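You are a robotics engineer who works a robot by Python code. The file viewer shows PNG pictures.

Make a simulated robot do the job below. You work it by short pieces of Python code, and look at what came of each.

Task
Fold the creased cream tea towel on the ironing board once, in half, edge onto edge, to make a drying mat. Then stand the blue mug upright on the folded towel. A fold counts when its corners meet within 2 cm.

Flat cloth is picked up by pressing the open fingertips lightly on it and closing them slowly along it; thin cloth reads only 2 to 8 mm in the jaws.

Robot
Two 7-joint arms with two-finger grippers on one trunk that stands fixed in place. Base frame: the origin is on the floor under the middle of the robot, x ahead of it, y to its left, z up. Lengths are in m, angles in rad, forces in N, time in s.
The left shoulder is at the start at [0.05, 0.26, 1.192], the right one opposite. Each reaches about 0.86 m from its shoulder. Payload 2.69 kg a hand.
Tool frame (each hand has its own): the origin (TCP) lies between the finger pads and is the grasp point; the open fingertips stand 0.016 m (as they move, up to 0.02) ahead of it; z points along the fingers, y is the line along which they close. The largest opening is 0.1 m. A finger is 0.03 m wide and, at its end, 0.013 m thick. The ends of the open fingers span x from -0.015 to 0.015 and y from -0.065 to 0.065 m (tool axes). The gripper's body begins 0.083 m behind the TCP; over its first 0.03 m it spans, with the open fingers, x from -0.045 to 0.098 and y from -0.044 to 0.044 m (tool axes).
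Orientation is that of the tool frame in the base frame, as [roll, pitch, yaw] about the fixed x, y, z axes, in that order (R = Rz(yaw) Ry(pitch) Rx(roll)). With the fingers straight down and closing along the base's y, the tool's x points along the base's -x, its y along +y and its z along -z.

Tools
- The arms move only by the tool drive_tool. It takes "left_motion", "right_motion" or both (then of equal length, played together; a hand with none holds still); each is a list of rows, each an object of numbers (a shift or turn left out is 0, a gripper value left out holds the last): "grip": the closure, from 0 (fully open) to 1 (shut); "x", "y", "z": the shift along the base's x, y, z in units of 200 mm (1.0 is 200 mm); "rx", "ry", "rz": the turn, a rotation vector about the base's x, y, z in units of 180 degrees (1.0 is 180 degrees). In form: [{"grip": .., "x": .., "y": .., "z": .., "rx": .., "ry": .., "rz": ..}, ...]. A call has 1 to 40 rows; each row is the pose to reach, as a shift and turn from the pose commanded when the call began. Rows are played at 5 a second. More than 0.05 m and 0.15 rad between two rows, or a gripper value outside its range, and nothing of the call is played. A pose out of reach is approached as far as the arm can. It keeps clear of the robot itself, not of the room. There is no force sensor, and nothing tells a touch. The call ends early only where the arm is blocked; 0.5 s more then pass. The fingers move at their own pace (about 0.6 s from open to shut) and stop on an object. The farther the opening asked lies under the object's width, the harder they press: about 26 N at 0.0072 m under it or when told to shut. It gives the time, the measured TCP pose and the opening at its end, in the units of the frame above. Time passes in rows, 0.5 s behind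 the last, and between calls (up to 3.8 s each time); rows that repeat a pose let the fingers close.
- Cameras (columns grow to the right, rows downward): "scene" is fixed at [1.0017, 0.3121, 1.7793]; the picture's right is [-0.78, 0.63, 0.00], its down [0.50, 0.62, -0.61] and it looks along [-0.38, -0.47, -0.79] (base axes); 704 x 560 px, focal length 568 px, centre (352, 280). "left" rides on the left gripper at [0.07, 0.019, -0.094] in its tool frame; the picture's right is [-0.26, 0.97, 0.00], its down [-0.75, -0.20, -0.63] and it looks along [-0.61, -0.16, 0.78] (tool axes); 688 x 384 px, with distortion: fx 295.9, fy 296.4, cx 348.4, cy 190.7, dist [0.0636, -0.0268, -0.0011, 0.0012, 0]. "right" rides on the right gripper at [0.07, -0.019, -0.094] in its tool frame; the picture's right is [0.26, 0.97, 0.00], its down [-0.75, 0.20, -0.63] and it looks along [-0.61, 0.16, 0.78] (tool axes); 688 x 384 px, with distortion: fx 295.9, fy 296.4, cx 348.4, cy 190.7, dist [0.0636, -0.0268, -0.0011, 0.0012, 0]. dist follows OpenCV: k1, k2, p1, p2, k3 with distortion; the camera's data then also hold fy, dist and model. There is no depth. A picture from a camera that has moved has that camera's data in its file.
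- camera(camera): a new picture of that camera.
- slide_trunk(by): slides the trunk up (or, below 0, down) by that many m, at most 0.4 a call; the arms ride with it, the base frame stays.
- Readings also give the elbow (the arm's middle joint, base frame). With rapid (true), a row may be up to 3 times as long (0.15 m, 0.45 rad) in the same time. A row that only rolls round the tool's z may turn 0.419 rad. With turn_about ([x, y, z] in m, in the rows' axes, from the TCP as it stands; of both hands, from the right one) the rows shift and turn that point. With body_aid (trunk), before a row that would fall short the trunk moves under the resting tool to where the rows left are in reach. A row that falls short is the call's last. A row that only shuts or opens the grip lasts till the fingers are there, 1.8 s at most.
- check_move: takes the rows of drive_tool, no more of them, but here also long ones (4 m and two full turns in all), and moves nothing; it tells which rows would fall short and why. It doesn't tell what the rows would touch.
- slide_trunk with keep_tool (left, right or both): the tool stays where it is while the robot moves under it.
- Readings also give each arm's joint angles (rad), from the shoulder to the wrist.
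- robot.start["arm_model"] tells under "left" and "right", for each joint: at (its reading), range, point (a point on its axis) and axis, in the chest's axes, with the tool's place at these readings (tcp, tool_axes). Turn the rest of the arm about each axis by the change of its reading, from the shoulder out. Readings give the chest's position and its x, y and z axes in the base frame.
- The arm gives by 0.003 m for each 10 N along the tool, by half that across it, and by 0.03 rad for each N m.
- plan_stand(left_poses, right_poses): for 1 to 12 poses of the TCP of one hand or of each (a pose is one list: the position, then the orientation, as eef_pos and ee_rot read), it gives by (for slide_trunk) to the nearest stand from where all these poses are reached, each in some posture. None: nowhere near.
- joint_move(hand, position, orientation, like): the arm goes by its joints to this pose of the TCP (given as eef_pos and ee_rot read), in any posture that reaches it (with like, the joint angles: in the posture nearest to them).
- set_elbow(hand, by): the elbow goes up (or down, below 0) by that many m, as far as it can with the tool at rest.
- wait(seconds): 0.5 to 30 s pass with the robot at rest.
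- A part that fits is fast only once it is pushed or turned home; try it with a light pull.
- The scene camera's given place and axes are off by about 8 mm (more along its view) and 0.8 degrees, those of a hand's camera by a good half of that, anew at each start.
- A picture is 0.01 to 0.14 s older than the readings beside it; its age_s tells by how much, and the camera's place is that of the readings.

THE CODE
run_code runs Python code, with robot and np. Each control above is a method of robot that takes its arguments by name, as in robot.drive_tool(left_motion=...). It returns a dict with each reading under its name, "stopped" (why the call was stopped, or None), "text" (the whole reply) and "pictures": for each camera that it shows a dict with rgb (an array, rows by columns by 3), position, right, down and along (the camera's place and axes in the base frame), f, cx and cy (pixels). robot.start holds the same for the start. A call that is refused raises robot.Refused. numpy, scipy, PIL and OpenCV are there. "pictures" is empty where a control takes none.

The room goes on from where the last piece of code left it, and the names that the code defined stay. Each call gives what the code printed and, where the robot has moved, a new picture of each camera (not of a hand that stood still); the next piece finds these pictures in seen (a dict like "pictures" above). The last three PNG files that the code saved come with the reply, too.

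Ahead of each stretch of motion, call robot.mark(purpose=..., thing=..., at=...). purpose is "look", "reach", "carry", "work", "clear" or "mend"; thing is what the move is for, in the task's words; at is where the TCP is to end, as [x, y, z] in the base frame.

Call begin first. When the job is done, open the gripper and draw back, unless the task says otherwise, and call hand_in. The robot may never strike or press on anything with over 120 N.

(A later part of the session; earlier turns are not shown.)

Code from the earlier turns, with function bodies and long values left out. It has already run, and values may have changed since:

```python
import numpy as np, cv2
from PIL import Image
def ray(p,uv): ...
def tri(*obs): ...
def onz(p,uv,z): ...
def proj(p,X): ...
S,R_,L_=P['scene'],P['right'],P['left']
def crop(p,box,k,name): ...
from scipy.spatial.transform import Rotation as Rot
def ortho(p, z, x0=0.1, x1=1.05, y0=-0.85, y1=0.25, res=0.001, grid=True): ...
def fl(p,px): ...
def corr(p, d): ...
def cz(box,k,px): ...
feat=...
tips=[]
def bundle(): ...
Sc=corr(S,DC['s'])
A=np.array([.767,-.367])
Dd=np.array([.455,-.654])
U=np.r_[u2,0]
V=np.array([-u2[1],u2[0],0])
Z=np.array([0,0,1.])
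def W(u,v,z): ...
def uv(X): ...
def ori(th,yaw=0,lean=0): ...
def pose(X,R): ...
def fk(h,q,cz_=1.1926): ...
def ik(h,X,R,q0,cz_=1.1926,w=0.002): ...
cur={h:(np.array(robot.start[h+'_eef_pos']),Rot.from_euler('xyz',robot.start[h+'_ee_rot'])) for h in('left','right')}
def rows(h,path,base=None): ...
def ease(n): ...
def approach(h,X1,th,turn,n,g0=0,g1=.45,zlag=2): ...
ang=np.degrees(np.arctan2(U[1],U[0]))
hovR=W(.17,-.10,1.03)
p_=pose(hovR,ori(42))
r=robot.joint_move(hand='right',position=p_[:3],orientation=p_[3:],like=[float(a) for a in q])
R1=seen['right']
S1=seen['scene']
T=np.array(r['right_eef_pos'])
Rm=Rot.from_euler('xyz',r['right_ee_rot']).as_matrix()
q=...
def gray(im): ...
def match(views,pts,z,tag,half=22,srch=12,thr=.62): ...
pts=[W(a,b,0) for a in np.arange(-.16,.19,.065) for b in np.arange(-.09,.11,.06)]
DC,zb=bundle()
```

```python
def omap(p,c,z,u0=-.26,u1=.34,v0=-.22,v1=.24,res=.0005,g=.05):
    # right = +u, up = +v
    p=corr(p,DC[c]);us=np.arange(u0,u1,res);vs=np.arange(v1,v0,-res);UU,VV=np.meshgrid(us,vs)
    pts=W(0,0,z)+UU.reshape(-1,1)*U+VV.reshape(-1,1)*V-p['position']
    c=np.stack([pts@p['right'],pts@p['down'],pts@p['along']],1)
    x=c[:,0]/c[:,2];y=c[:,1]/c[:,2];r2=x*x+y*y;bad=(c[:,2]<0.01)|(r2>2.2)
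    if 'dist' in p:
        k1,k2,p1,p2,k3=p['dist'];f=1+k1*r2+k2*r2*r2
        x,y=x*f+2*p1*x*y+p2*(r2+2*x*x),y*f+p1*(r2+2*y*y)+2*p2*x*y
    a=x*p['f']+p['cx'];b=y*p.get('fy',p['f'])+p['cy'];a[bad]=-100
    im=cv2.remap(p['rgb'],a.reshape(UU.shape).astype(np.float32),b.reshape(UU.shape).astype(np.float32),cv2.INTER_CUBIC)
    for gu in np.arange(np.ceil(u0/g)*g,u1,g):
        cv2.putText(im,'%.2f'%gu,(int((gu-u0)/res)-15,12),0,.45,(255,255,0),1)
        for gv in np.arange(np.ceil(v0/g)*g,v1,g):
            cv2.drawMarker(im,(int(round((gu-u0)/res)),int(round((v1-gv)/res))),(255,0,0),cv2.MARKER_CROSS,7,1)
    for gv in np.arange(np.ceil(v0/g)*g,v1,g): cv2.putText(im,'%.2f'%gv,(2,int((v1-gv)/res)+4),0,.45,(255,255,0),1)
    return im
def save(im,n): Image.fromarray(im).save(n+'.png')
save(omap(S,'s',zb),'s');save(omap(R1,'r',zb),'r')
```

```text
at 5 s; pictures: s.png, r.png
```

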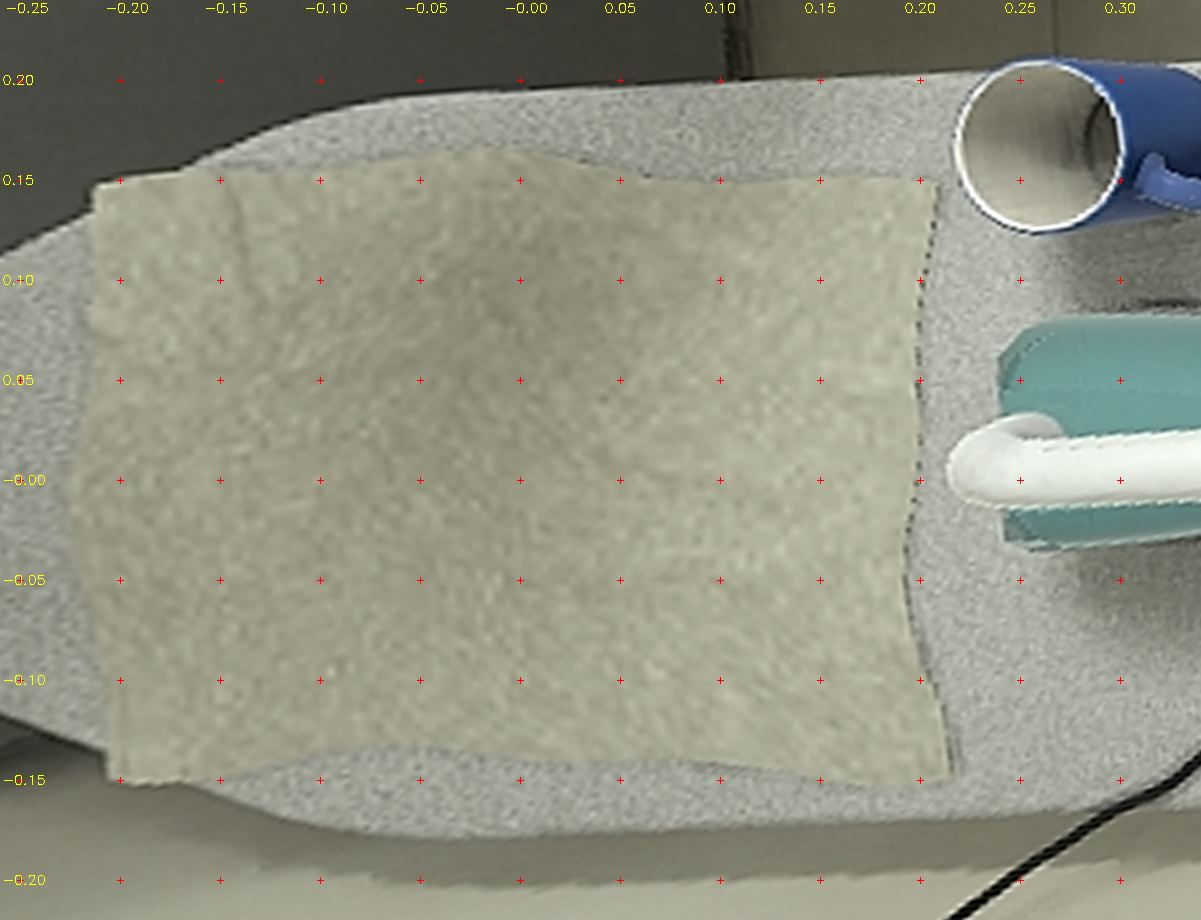

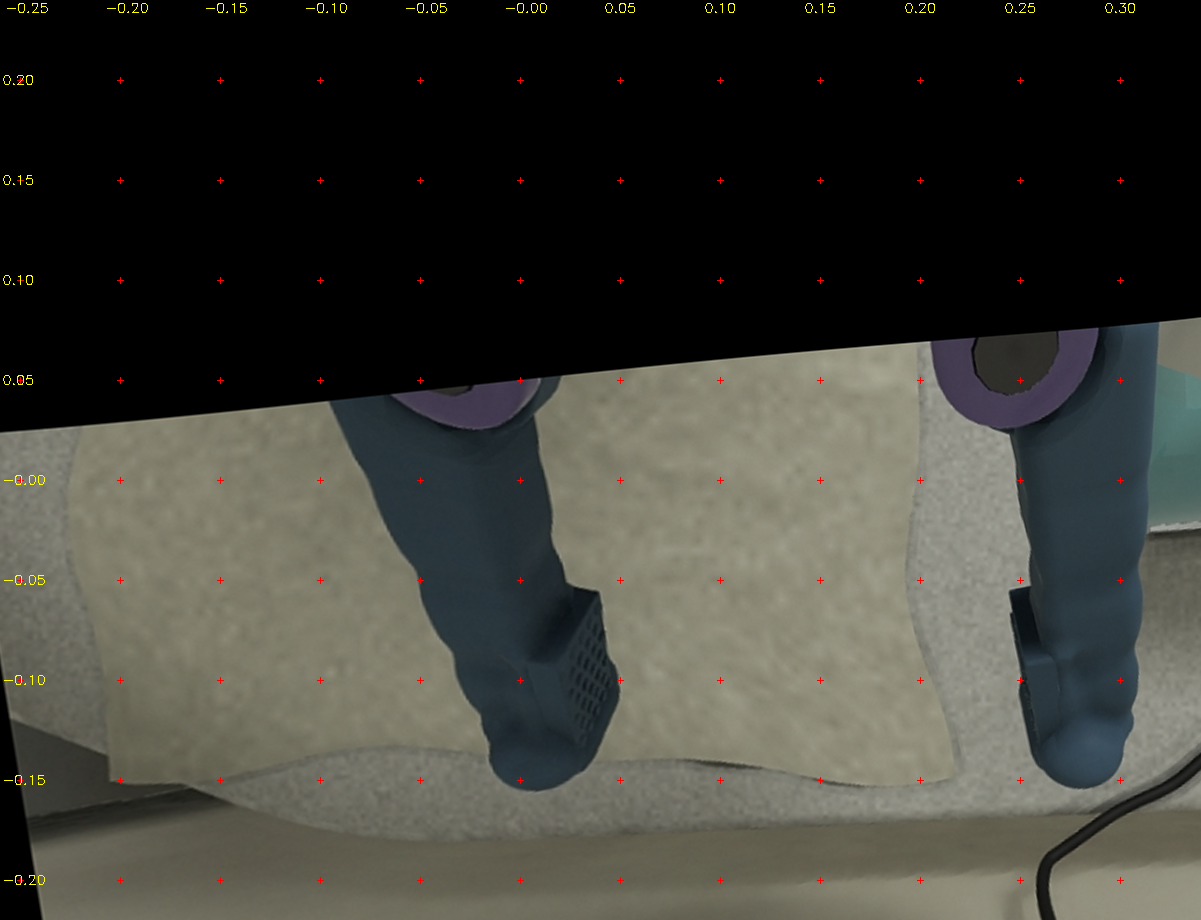

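```python
def go(pl=None,pr=None,check=False,**kw):
    a={}
    if pl: a['left_motion']=rows('left',pl)
    if pr: a['right_motion']=rows('right',pr)
    if check: return print(robot.check_move(**a)['text'])
    r=robot.drive_tool(**a,**kw)
    if pl: cur['left']=pl[-1][:2]
    if pr: cur['right']=pr[-1][:2]
    rep(r);return r
def rep(r):
    print('t',r['clock'],'stopped',r['stopped'],'chest',r['chest position'])
    for h in('left','right'):
        X=np.array(r[h+'_eef_pos']);R=Rot.from_euler('xyz',r[h+'_ee_rot']);e=(R*cur[h][1].inv()).as_rotvec()
        print(h,'uvz',uv(X),'err',uv(X)-uv(cur[h][0]),'rot err uvz',np.array([e@U,e@V,e[2]]),'w',r[h+'_width'],r[h+'_joint angles'])
    if r['stopped']: print(r['text'])
def line(h,X1,R1=None,n=8,g0=None,g1=None,start=None):
    X0,R0=start or cur[h];R1=R1 or R0;d=(R1*R0.inv()).as_rotvec()
    return [(X0+(X1-X0)*s,Rot.from_rotvec(d*s)*R0,None if g1 is None else (g1 if g0 is None else g0+(g1-g0)*s)) for s in ease(n)]
gR=W(.1765,-.128,.935);gL=W(.1685,.128,.935)
n=22
pL=approach('left',gL,42,ang+90,n,0,.5,zlag=1.6)
dR=(ori(42)*pL[-1][1].inv()).as_rotvec()
pL=[(X,Rot.from_rotvec(dR*s)*R,g) for (X,R,g),s in zip(pL,ease(n))]
pR=line('right',gR,n=n,g0=0,g1=.5)
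go(pL,pR,check=True)
```

```text
end err 0.0026248181806501746
every row is in reach
at 5 s; pictures: scene
```

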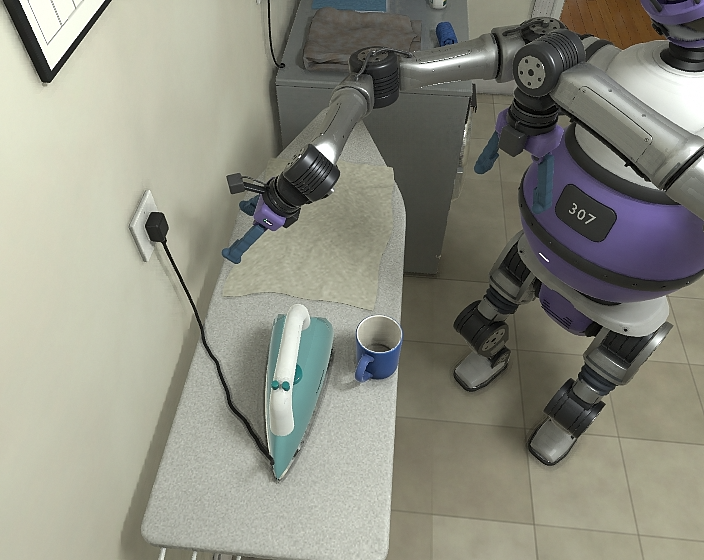

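```python
way=[(0,.903),(.01,1.0),(.02,1.1),(.03,1.18),(.04,1.08),(-.05,1.0),(-.14,.905)]
tl=pL+[(W(.1685+a,.128,z),ori(42),None) for a,z in way]
tr=pR+[(W(.1765+a,-.128,z),ori(42),None) for a,z in way]
t=robot.check_move(left_motion=rows('left',tl),right_motion=rows('right',tr))['text'];print(t)
if t.startswith('every'):
    robot.mark(purpose='reach',thing='cream tea towel',at=[float(a) for a in W(.1685,.128,.903)])
    r=go(pL,pR)
```

```text
every row is in reach
t 10.4 stopped None chest [0.0006, 0.0001, 1.1957]
left uvz [0.1699 0.1278 0.934 ] err [ 0.0014 -0.0002 -0.001 ] rot err uvz [-0.003   0.0027 -0.0029] w 0.0497 [1.473, -0.096, -1.785, 1.267, -2.135, 0.761, 0.827]
right uvz [ 0.1775 -0.1281  0.9346] err [ 0.001  -0.0001 -0.0004] rot err uvz [ 0.004  -0.0004 -0.0021] w 0.0499 [1.325, 0.499, -1.431, 0.965, -2.485, 1.306, 1.431]
at 10 s; pictures: scene, right, left
```

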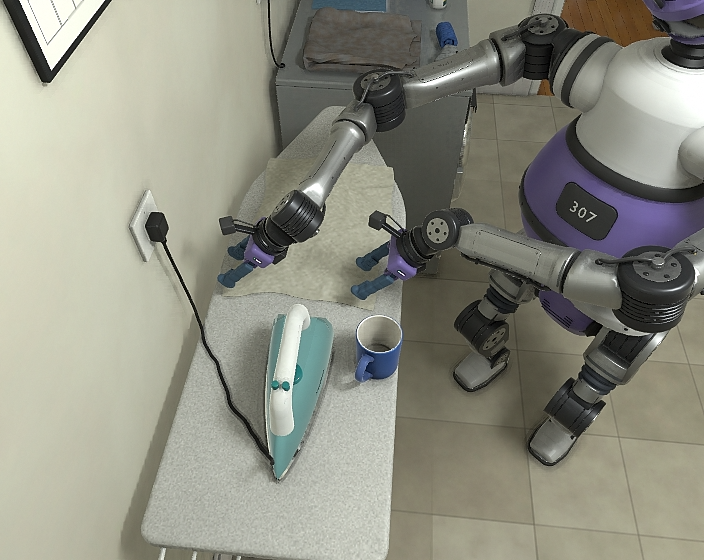

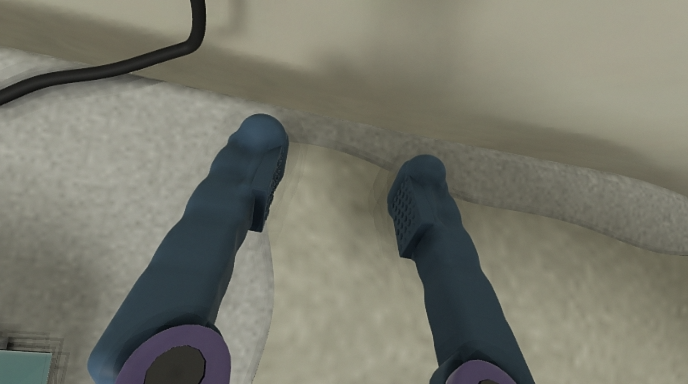

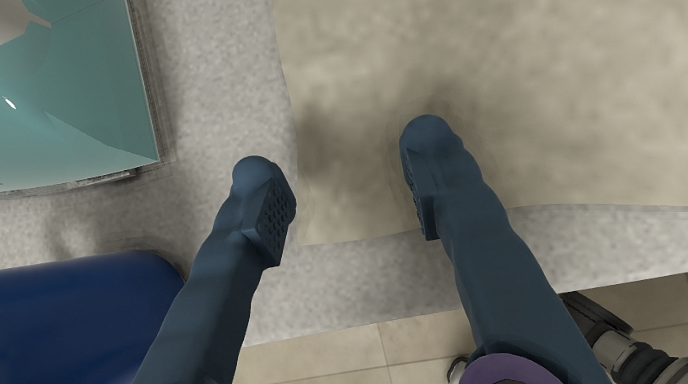

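```python
R2=seen['right'];L2=seen['left'];S2=seen['scene'];st2=r
feat['B'][1].append(('l',L2,np.array([298.5,246.]),1.5))
ptsR=[W(a,b,0) for a in (.03,.06,.09,.165,.18) for b in (-.11,-.085,-.06)]
ptsL=[W(a,b,0) for a in (.0,.04,.08,.12,.16) for b in (.04,.07,.1)]+[W(.17,.12,0)]
match([('r',R2),('r',R1),('r',R_),('s',S)],ptsR,zb,'u',half=16,srch=6,thr=.7)
match([('l',L2),('r',R1),('r',R_),('l',L_),('s',S)],ptsL,zb,'w',half=18,srch=7,thr=.7)
DC,zb=bundle()
bx=dict(u0=.05,u1=.3,res=.00025,g=.025)
save(omap(R2,'r',zb,v0=-.2,v1=-.02,**bx),'r');save(omap(L2,'l',zb,v0=.03,v1=.21,**bx),'l')
crop(S2,(205,200,425,320),6,'s.png')
for h in('left','right'):
    T=np.array(r[h+'_eef_pos']);Rm=Rot.from_euler('xyz',r[h+'_ee_rot']).as_matrix()
    for s in(-1,1):
        print(h,s,(proj(corr(S2,DC['s']),T+Rm@np.array([0,s*0.0315,0.013]))[0]-np.array([205,200])+.5)*6, proj(corr(seen[h],DC[h[0]]),T+Rm@np.array([0.0085,s*0.0315,0.013]))[0])
```

```text
u 6
w 2
cost 34.84994975669129 n 280 zb 0.8827891795285979 +- 0.001479602713493123
[[-0.0013 -0.0058 -0.006   0.0126  0.0082  0.0026]
 [ 0.0008 -0.001  -0.0044 -0.0034  0.0157 -0.0027]
 [ 0.0013 -0.0045 -0.0009 -0.0065  0.0053 -0.0013]]
f1 [ 0.4908  0.0838 -0.0001]
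f2 [0.272  0.2955 0.0003]
f3 [0.9241 0.5104 0.0001]
A [ 0.771  -0.3645  0.8829]
B [ 0.5637 -0.1497  0.8834]
D [ 0.459  -0.6517  0.8822]
rim [ 0.6311 -0.0601  0.9758]
b1 [ 0.8207 -0.0588  1.0232]
b2 [ 0.8326 -0.0698  1.0255]
t0 [ 0.4521 -0.5725  0.8832]
t1 [ 0.4122 -0.5285  0.8833]
t6 [ 0.4191 -0.4408  0.8829]
t7 [ 0.3782 -0.3974  0.883 ]
t9 [ 0.5069 -0.4416  0.8828]
left -1 [919.526  554.6064] [270.5148 172.7149]
left 1 [945.2714 402.2014] [414.415  140.9071]
right -1 [126.6995 482.583 ] [270.9381 133.9676]
right 1 [178.9006 335.0675] [411.7138 167.1663]
at 10 s; pictures: r.png, l.png, s.png
```

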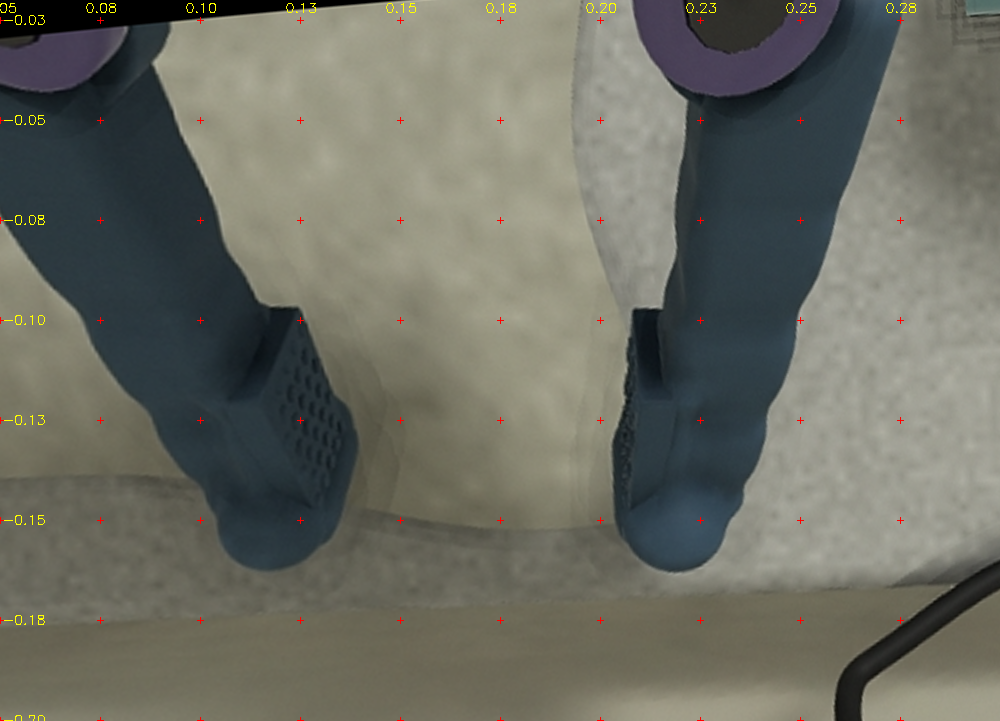

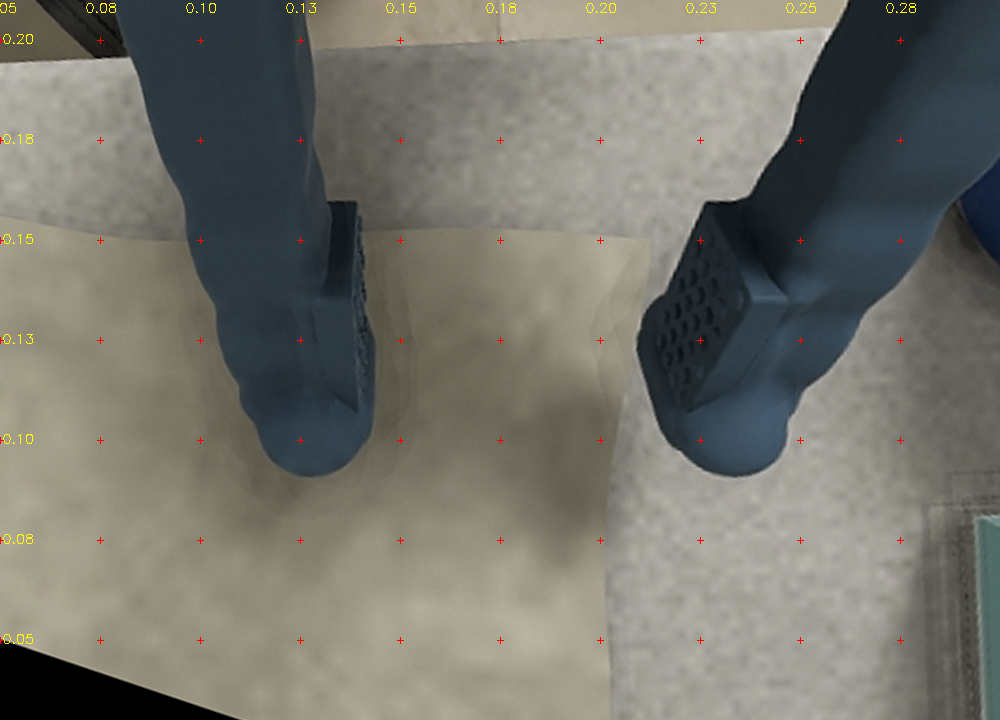

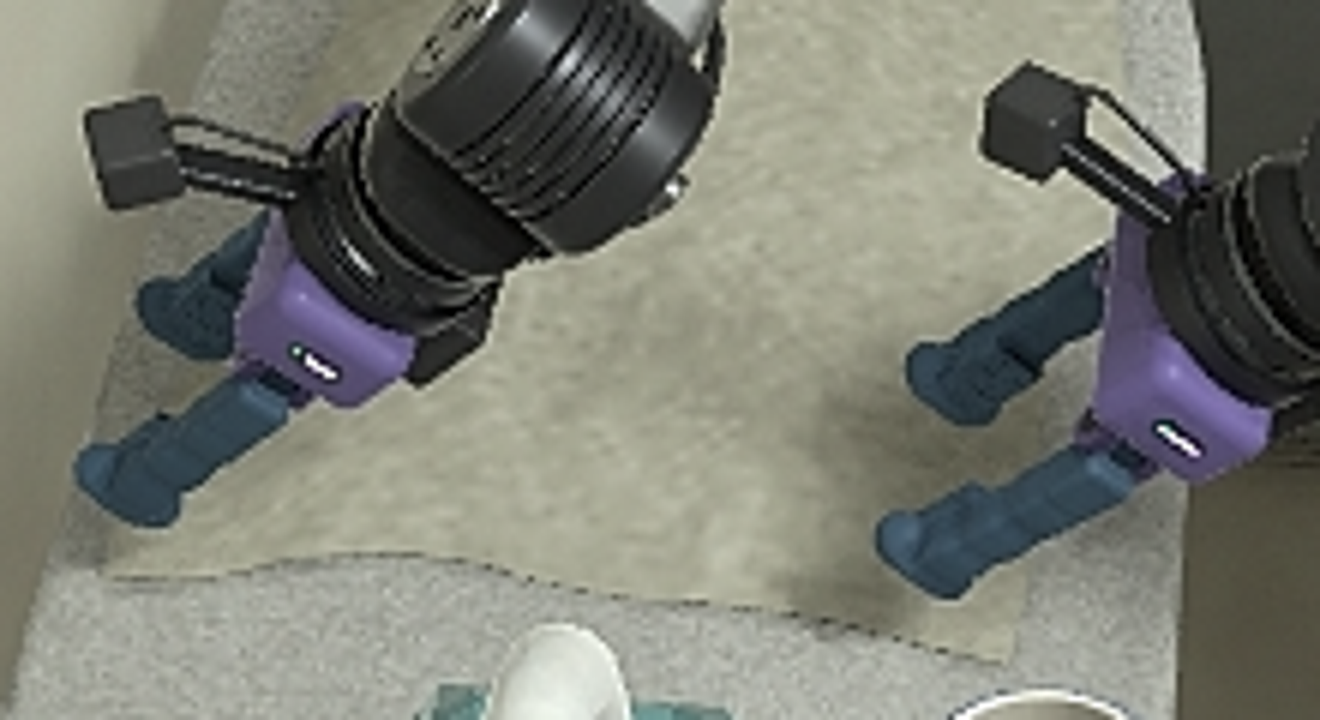

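```python
robot.mark(purpose='reach',thing='cream tea towel',at=[float(a) for a in W(.168,.128,.902)])
r=go(line('left',W(.168,.129,.9025),n=5),line('right',W(.1735,-.128,.902),n=5))
R3=seen.get('right');
```

```text
t 11.8 stopped None chest [0.0001, 0.0005, 1.1958]
left uvz [0.168  0.1273 0.9046] err [-0.     -0.0017  0.0021] rot err uvz [-0.003   0.0019 -0.0012] w 0.0497 [1.412, -0.113, -1.812, 1.22, -2.187, 0.723, 0.836]
right uvz [ 0.1742 -0.127   0.9045] err [0.0007 0.001  0.0025] rot err uvz [ 0.002  -0.0027 -0.0011] w 0.0499 [1.278, 0.485, -1.442, 0.929, -2.51, 1.25, 1.457]
at 12 s; pictures: scene, right, left
```

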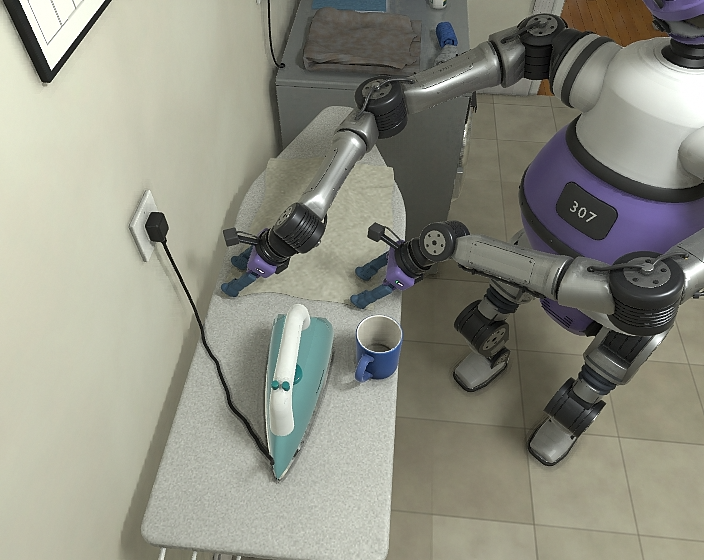

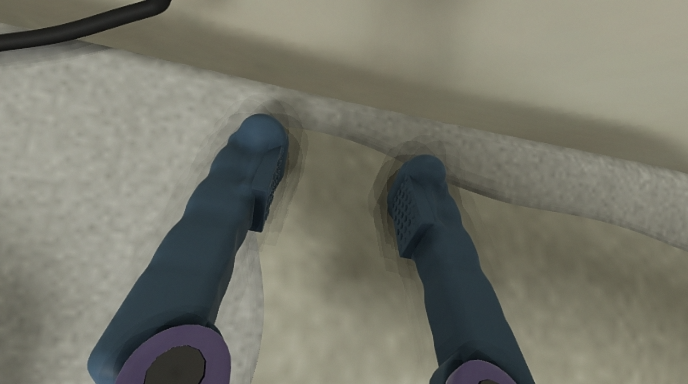

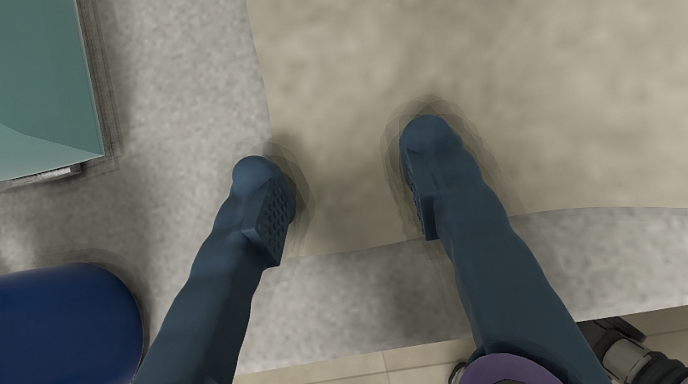

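```python
for h in('left','right'):
    c=robot.camera(camera=h)['pictures'][h];print(h,c['position'],r['pictures'][h]['position'] if h in r['pictures'] else None)
robot.mark(purpose='reach',thing='cream tea towel',at=[float(a) for a in W(.168,.128,.902)])
def closing(h,n=10):
    X,R=cur[h];return [(X-Z*.0008*(i+1)/n,R,.5+.5*(i+1)/n) for i in range(n)]+[(X-Z*.0008,R,1.0)]
r=go(closing('left'),closing('right'))
```

```text
left [ 0.5267 -0.2     1.0206] None
right [ 0.7309 -0.3591  1.0196] None
t 44.5 stopped None chest [0.0006, 0.0001, 1.1957]
left uvz [0.1689 0.1279 0.9028] err [ 0.0009 -0.0011  0.0011] rot err uvz [-0.005   0.0004 -0.0019] w 0.0001 [1.41, -0.11, -1.812, 1.227, -2.199, 0.723, 0.845]
right uvz [ 0.1747 -0.1277  0.9013] err [0.0012 0.0003 0.0001] rot err uvz [-0.004   0.0004 -0.0009] w 0.0018 [1.276, 0.487, -1.445, 0.934, -2.517, 1.251, 1.464]
at 44 s; pictures: scene, right, left
```

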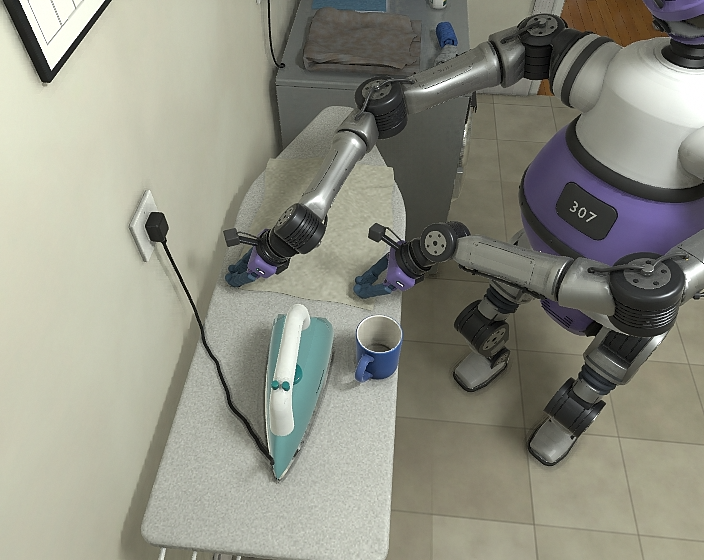

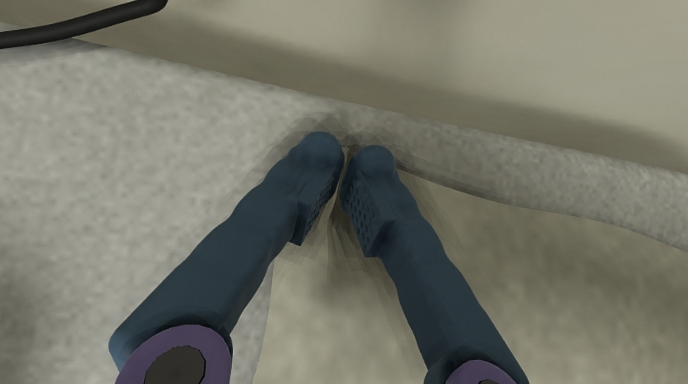

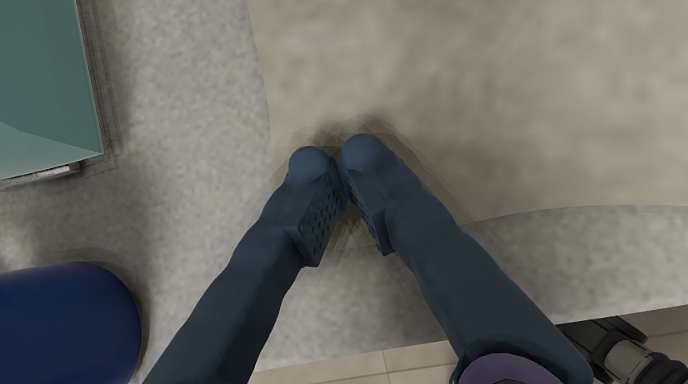

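```python
R4=seen['right'];L4=seen['left'];S4=seen['scene']
def cropb(p,box,k,name,gam=.7):
    a=(255*(p['rgb']/255.)**gam).astype(np.uint8)
    Image.fromarray(a).crop(box).resize(((box[2]-box[0])*k,(box[3]-box[1])*k),Image.BICUBIC).save(name+'.png')
cropb(R4,(240,100,460,330),5,'r');cropb(L4,(240,90,460,320),5,'l');cropb(S4,(205,220,425,320),6,'s',1)
```

```text
at 44 s; pictures: r.png, l.png, s.png
```

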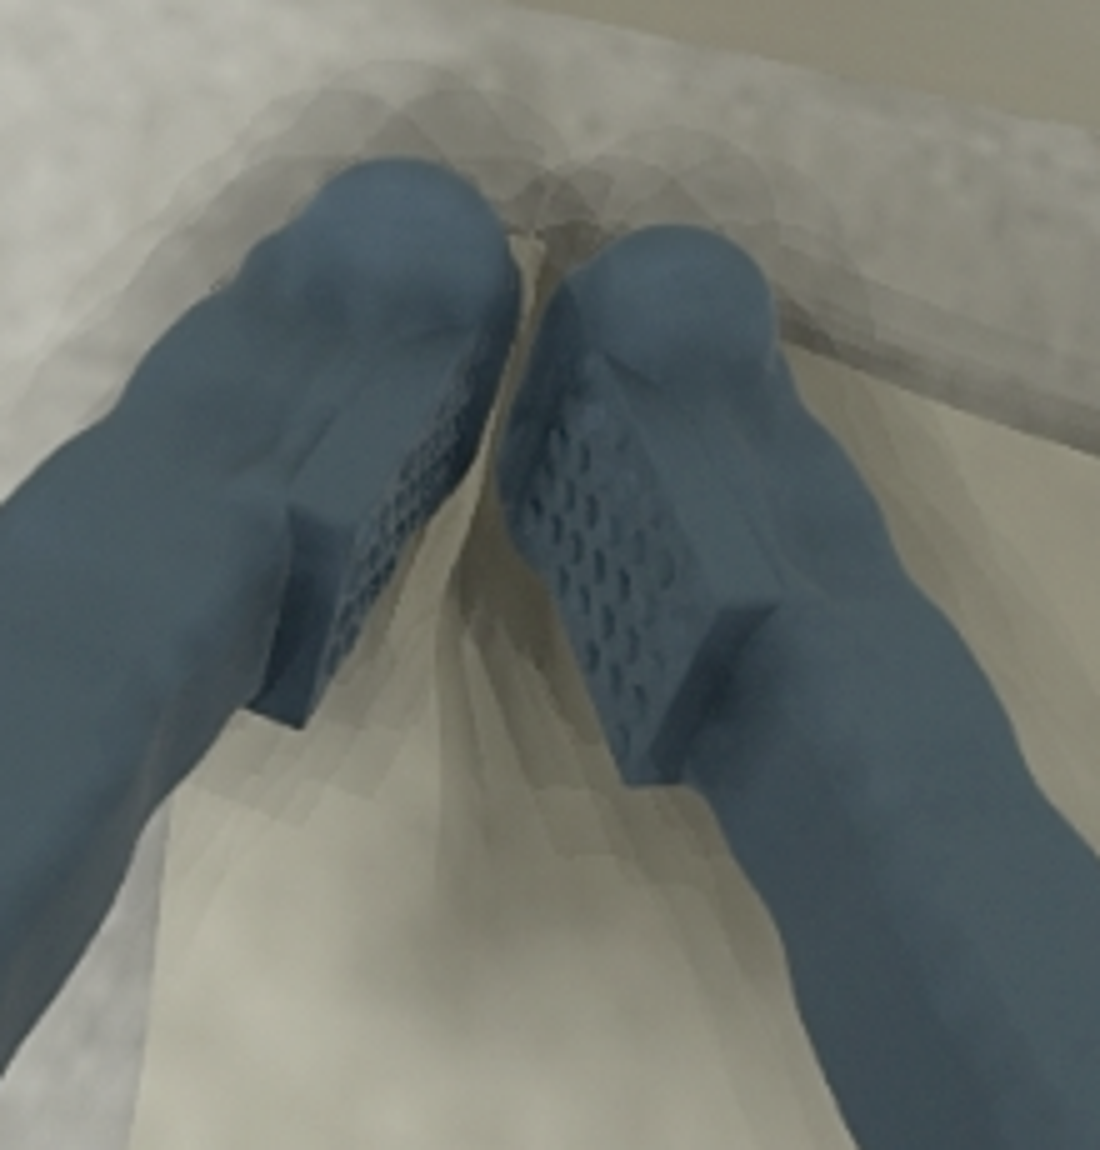

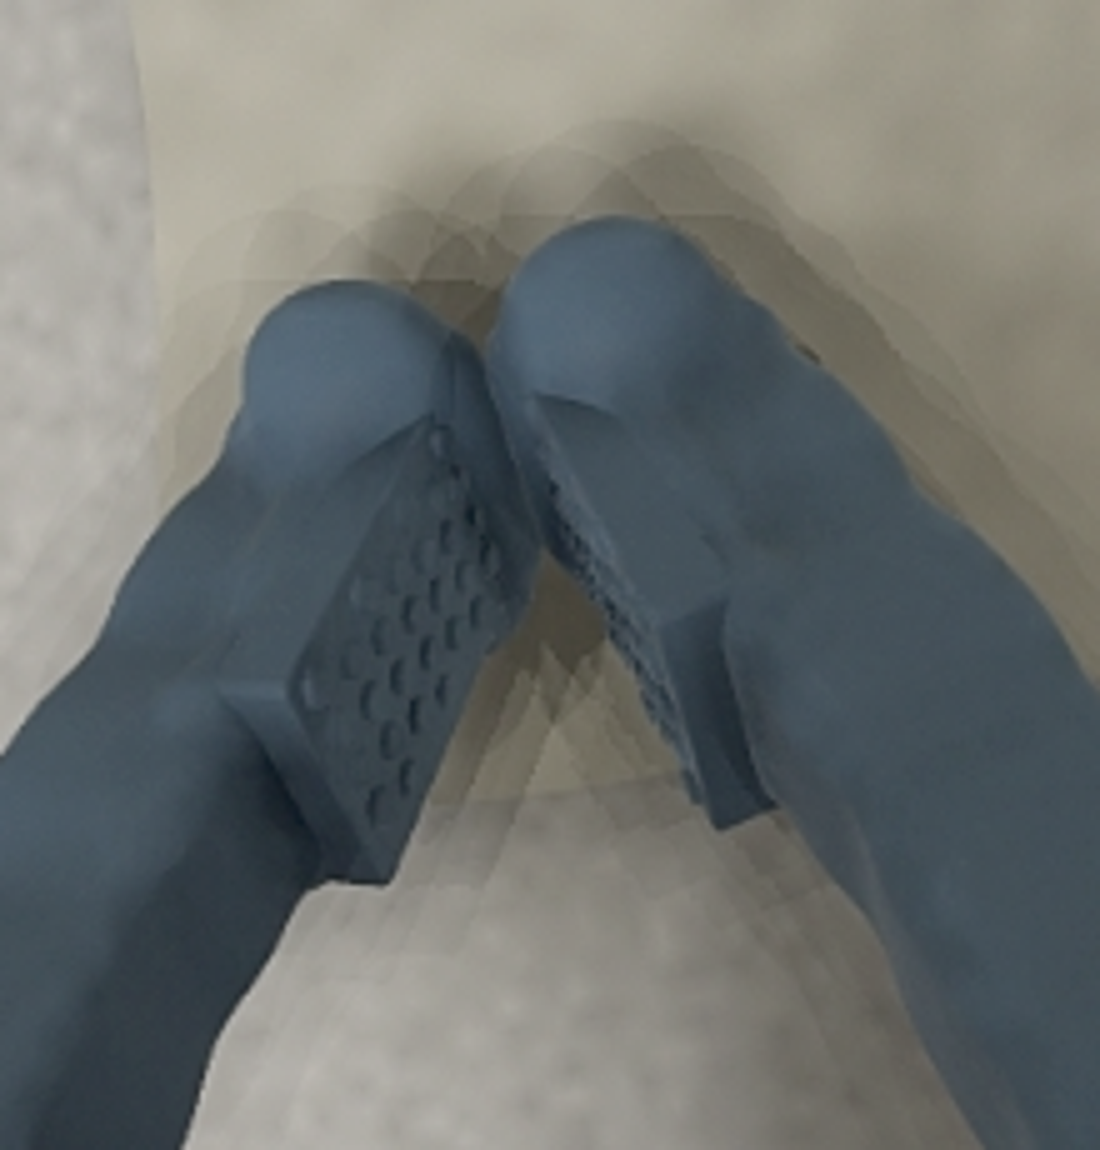

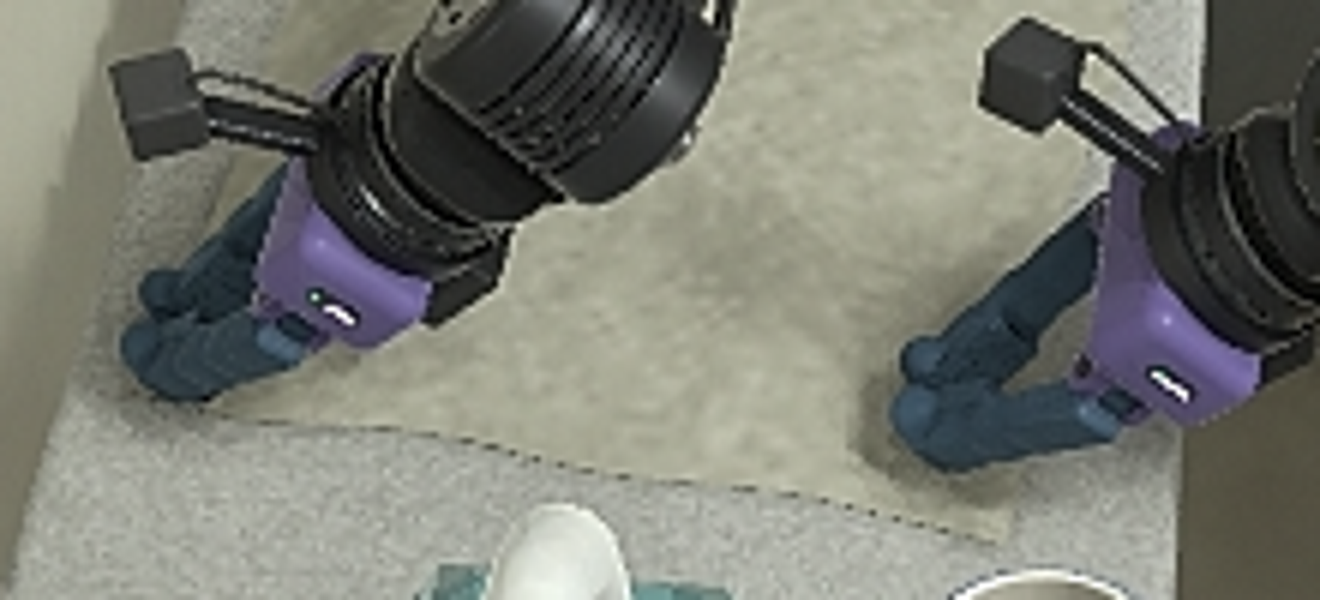

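```python
robot.mark(purpose='mend',thing='cream tea towel',at=[float(a) for a in W(.168,.129,.898)])
Rr=ori(42)
pl=[(W(.168,.129,z),Rr,g) for z,g in((.907,1),(.910,.75),(.910,.5),(.908,.5),(.904,.5),(.901,.5),(.899,.5),(.898,.5))]
r=go(pl)
```

```text
t 46.7 stopped None chest [-0.0014, 0.0, 1.1964]
left uvz [0.1681 0.1292 0.9021] err [0.0001 0.0002 0.0041] rot err uvz [-0.006  -0.0012 -0.0014] w 0.0495 [1.408, -0.105, -1.808, 1.23, -2.199, 0.724, 0.84]
right uvz [ 0.1744 -0.1273  0.9018] err [0.0009 0.0007 0.0006] rot err uvz [-0.004   0.0004 -0.0009] w 0.001 [1.276, 0.487, -1.445, 0.934, -2.517, 1.25, 1.464]
at 47 s; pictures: scene, left
```

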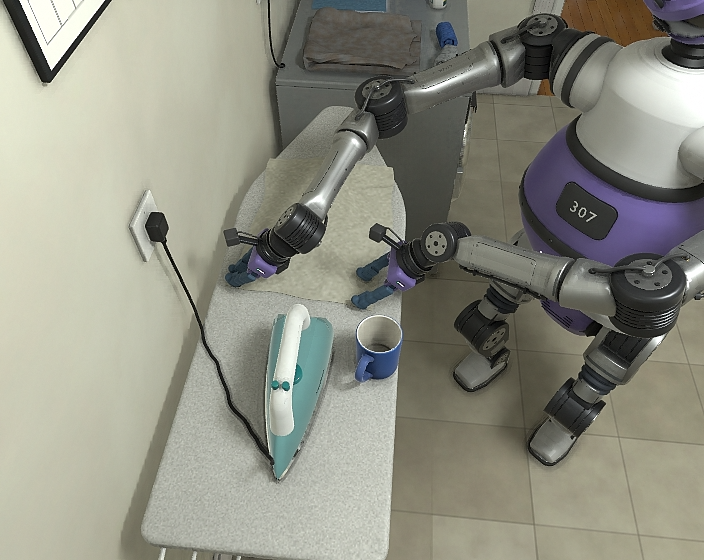

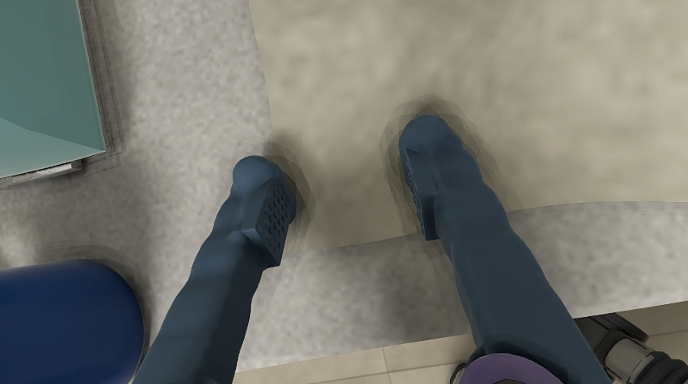

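```python
pl=[(W(.168,.129,.898-.0003*i),Rr,.5+.1*i) for i in range(1,6)]
r=go(pl)
Rn=robot.camera(camera='right')['pictures']['right'];Ln=robot.camera(camera='left')['pictures']['left']
cropb(Rn,(240,100,460,330),4,'r');cropb(Ln,(240,90,460,320),4,'l')
```

```text
t 71.8 stopped None chest [-0.0012, 0.0, 1.1963]
left uvz [0.1686 0.1293 0.9007] err [0.0006 0.0003 0.0042] rot err uvz [-0.008  -0.0004 -0.0021] w 0.002 [1.401, -0.105, -1.808, 1.229, -2.206, 0.721, 0.843]
right uvz [ 0.1741 -0.1266  0.9016] err [0.0006 0.0014 0.0004] rot err uvz [-0.004   0.0004 -0.0009] w 0.001 [1.276, 0.489, -1.445, 0.937, -2.517, 1.253, 1.464]
at 72 s; pictures: scene, left, r.png, l.png
```

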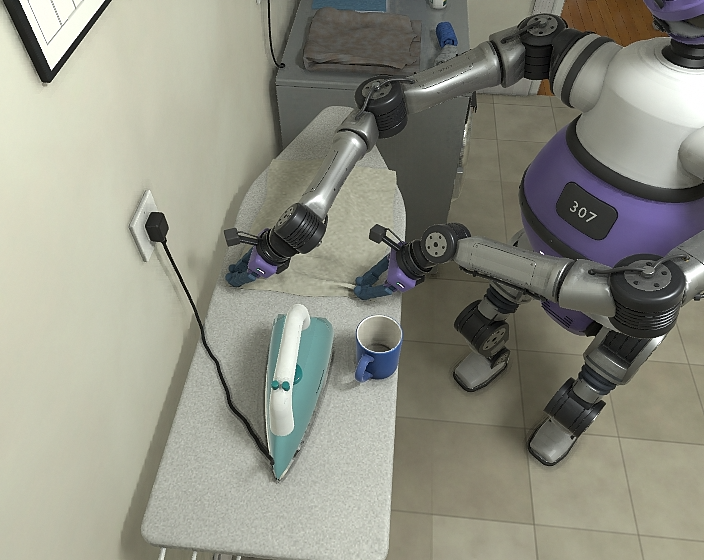

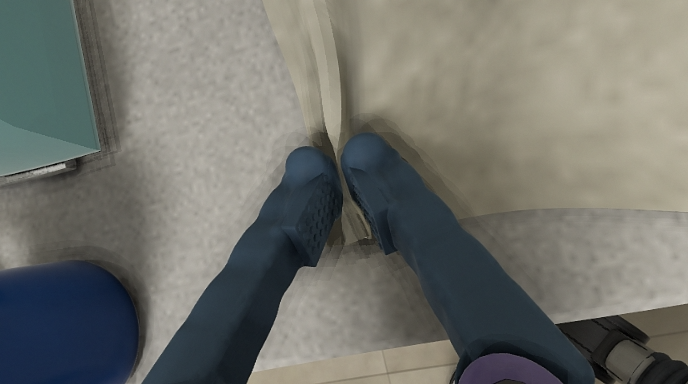

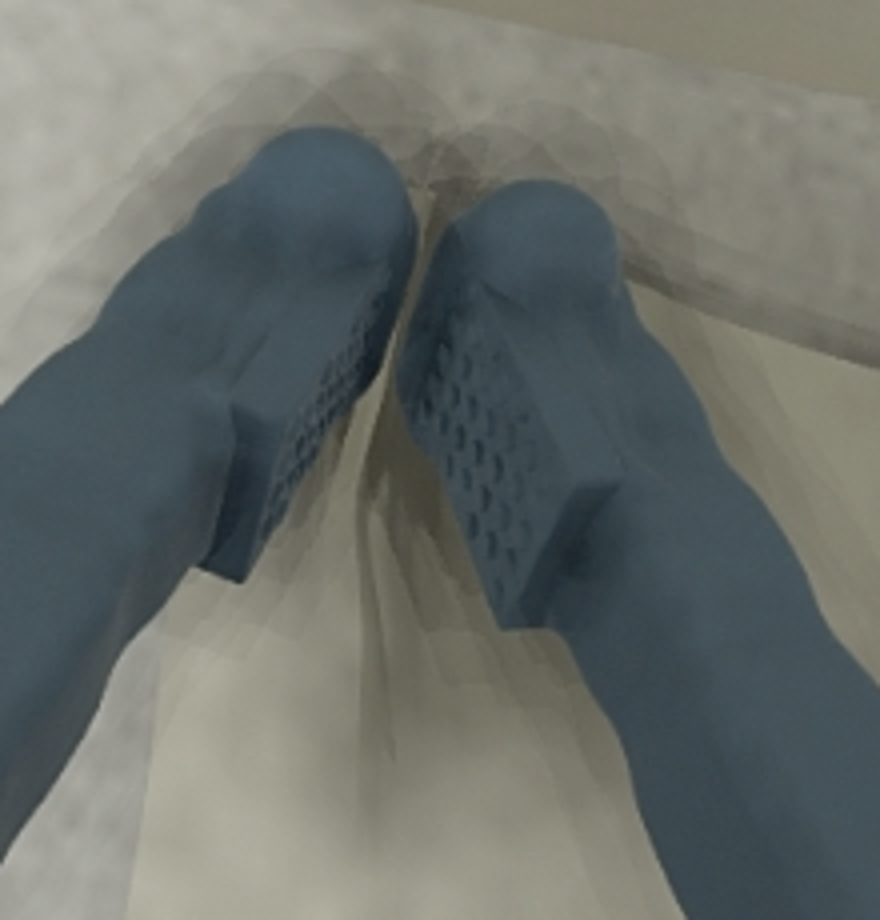

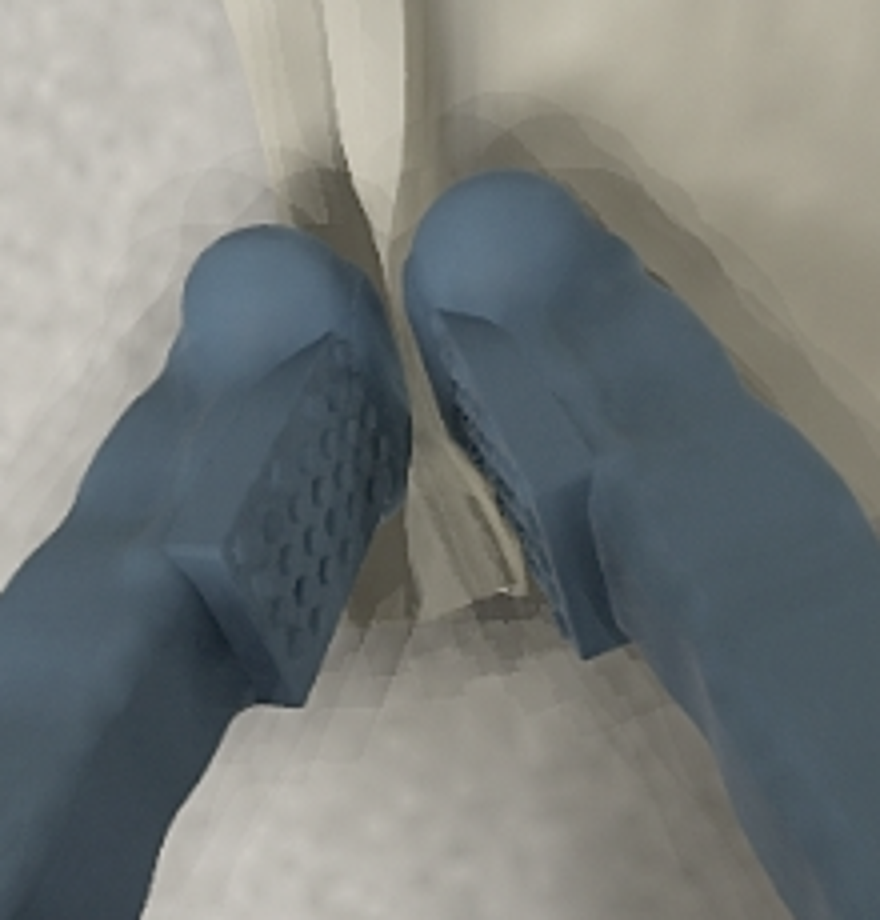

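```python
robot.mark(purpose='work',thing='cream tea towel',at=[float(a) for a in W(.18,.129,1.03)])
r=go(line('left',W(.18,.129,1.03),n=9),line('right',W(.1855,-.128,1.03),n=9))
```

```text
t 74.1 stopped None chest [0.0001, 0.0002, 1.1949]
left uvz [0.1788 0.1287 1.0306] err [-0.0012 -0.0003  0.0006] rot err uvz [-0.005   0.0027 -0.0039] w 0.002 [1.62, -0.049, -1.667, 1.326, -1.962, 0.878, 0.726]
right uvz [ 0.185  -0.1282  1.0294] err [-0.0005 -0.0002 -0.0006] rot err uvz [-0.003   0.0004  0.0011] w 0.001 [1.463, 0.501, -1.386, 0.997, -2.436, 1.442, 1.335]
at 74 s; pictures: scene, right, left
```

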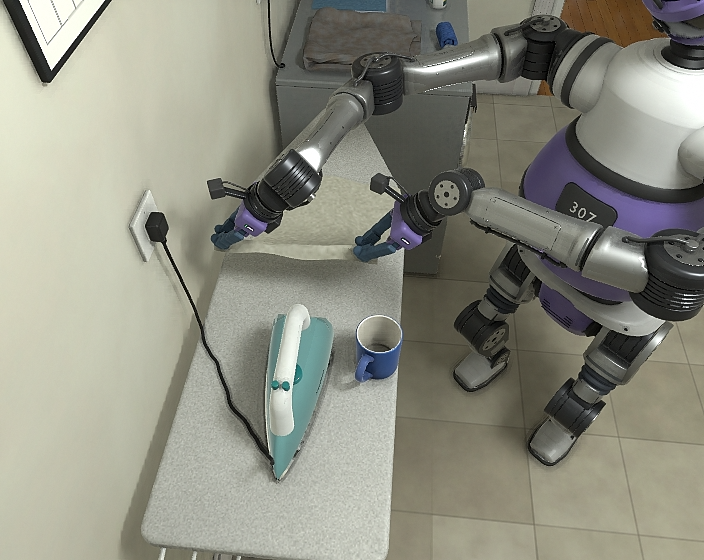

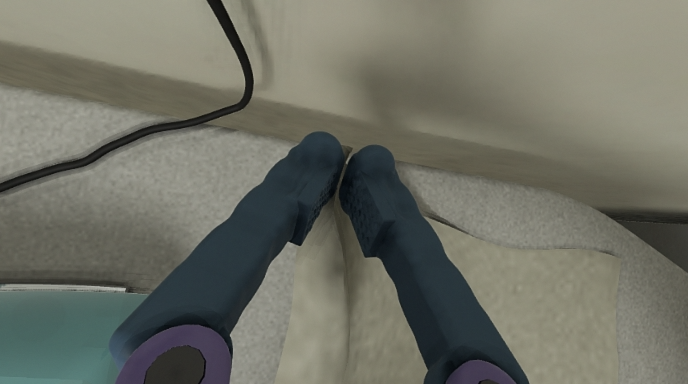

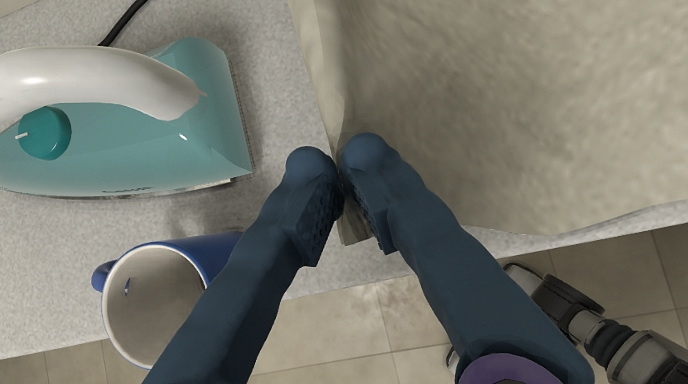

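```python
R5=seen['right'];L5=seen['left'];S5=seen['scene']
save(omap(R5,'r',zb),'r');save(omap(S5,'s',zb),'s');cropb(S5,(205,160,425,290),6,'l',1)
```

```text
at 74 s; pictures: r.png, s.png, l.png
```

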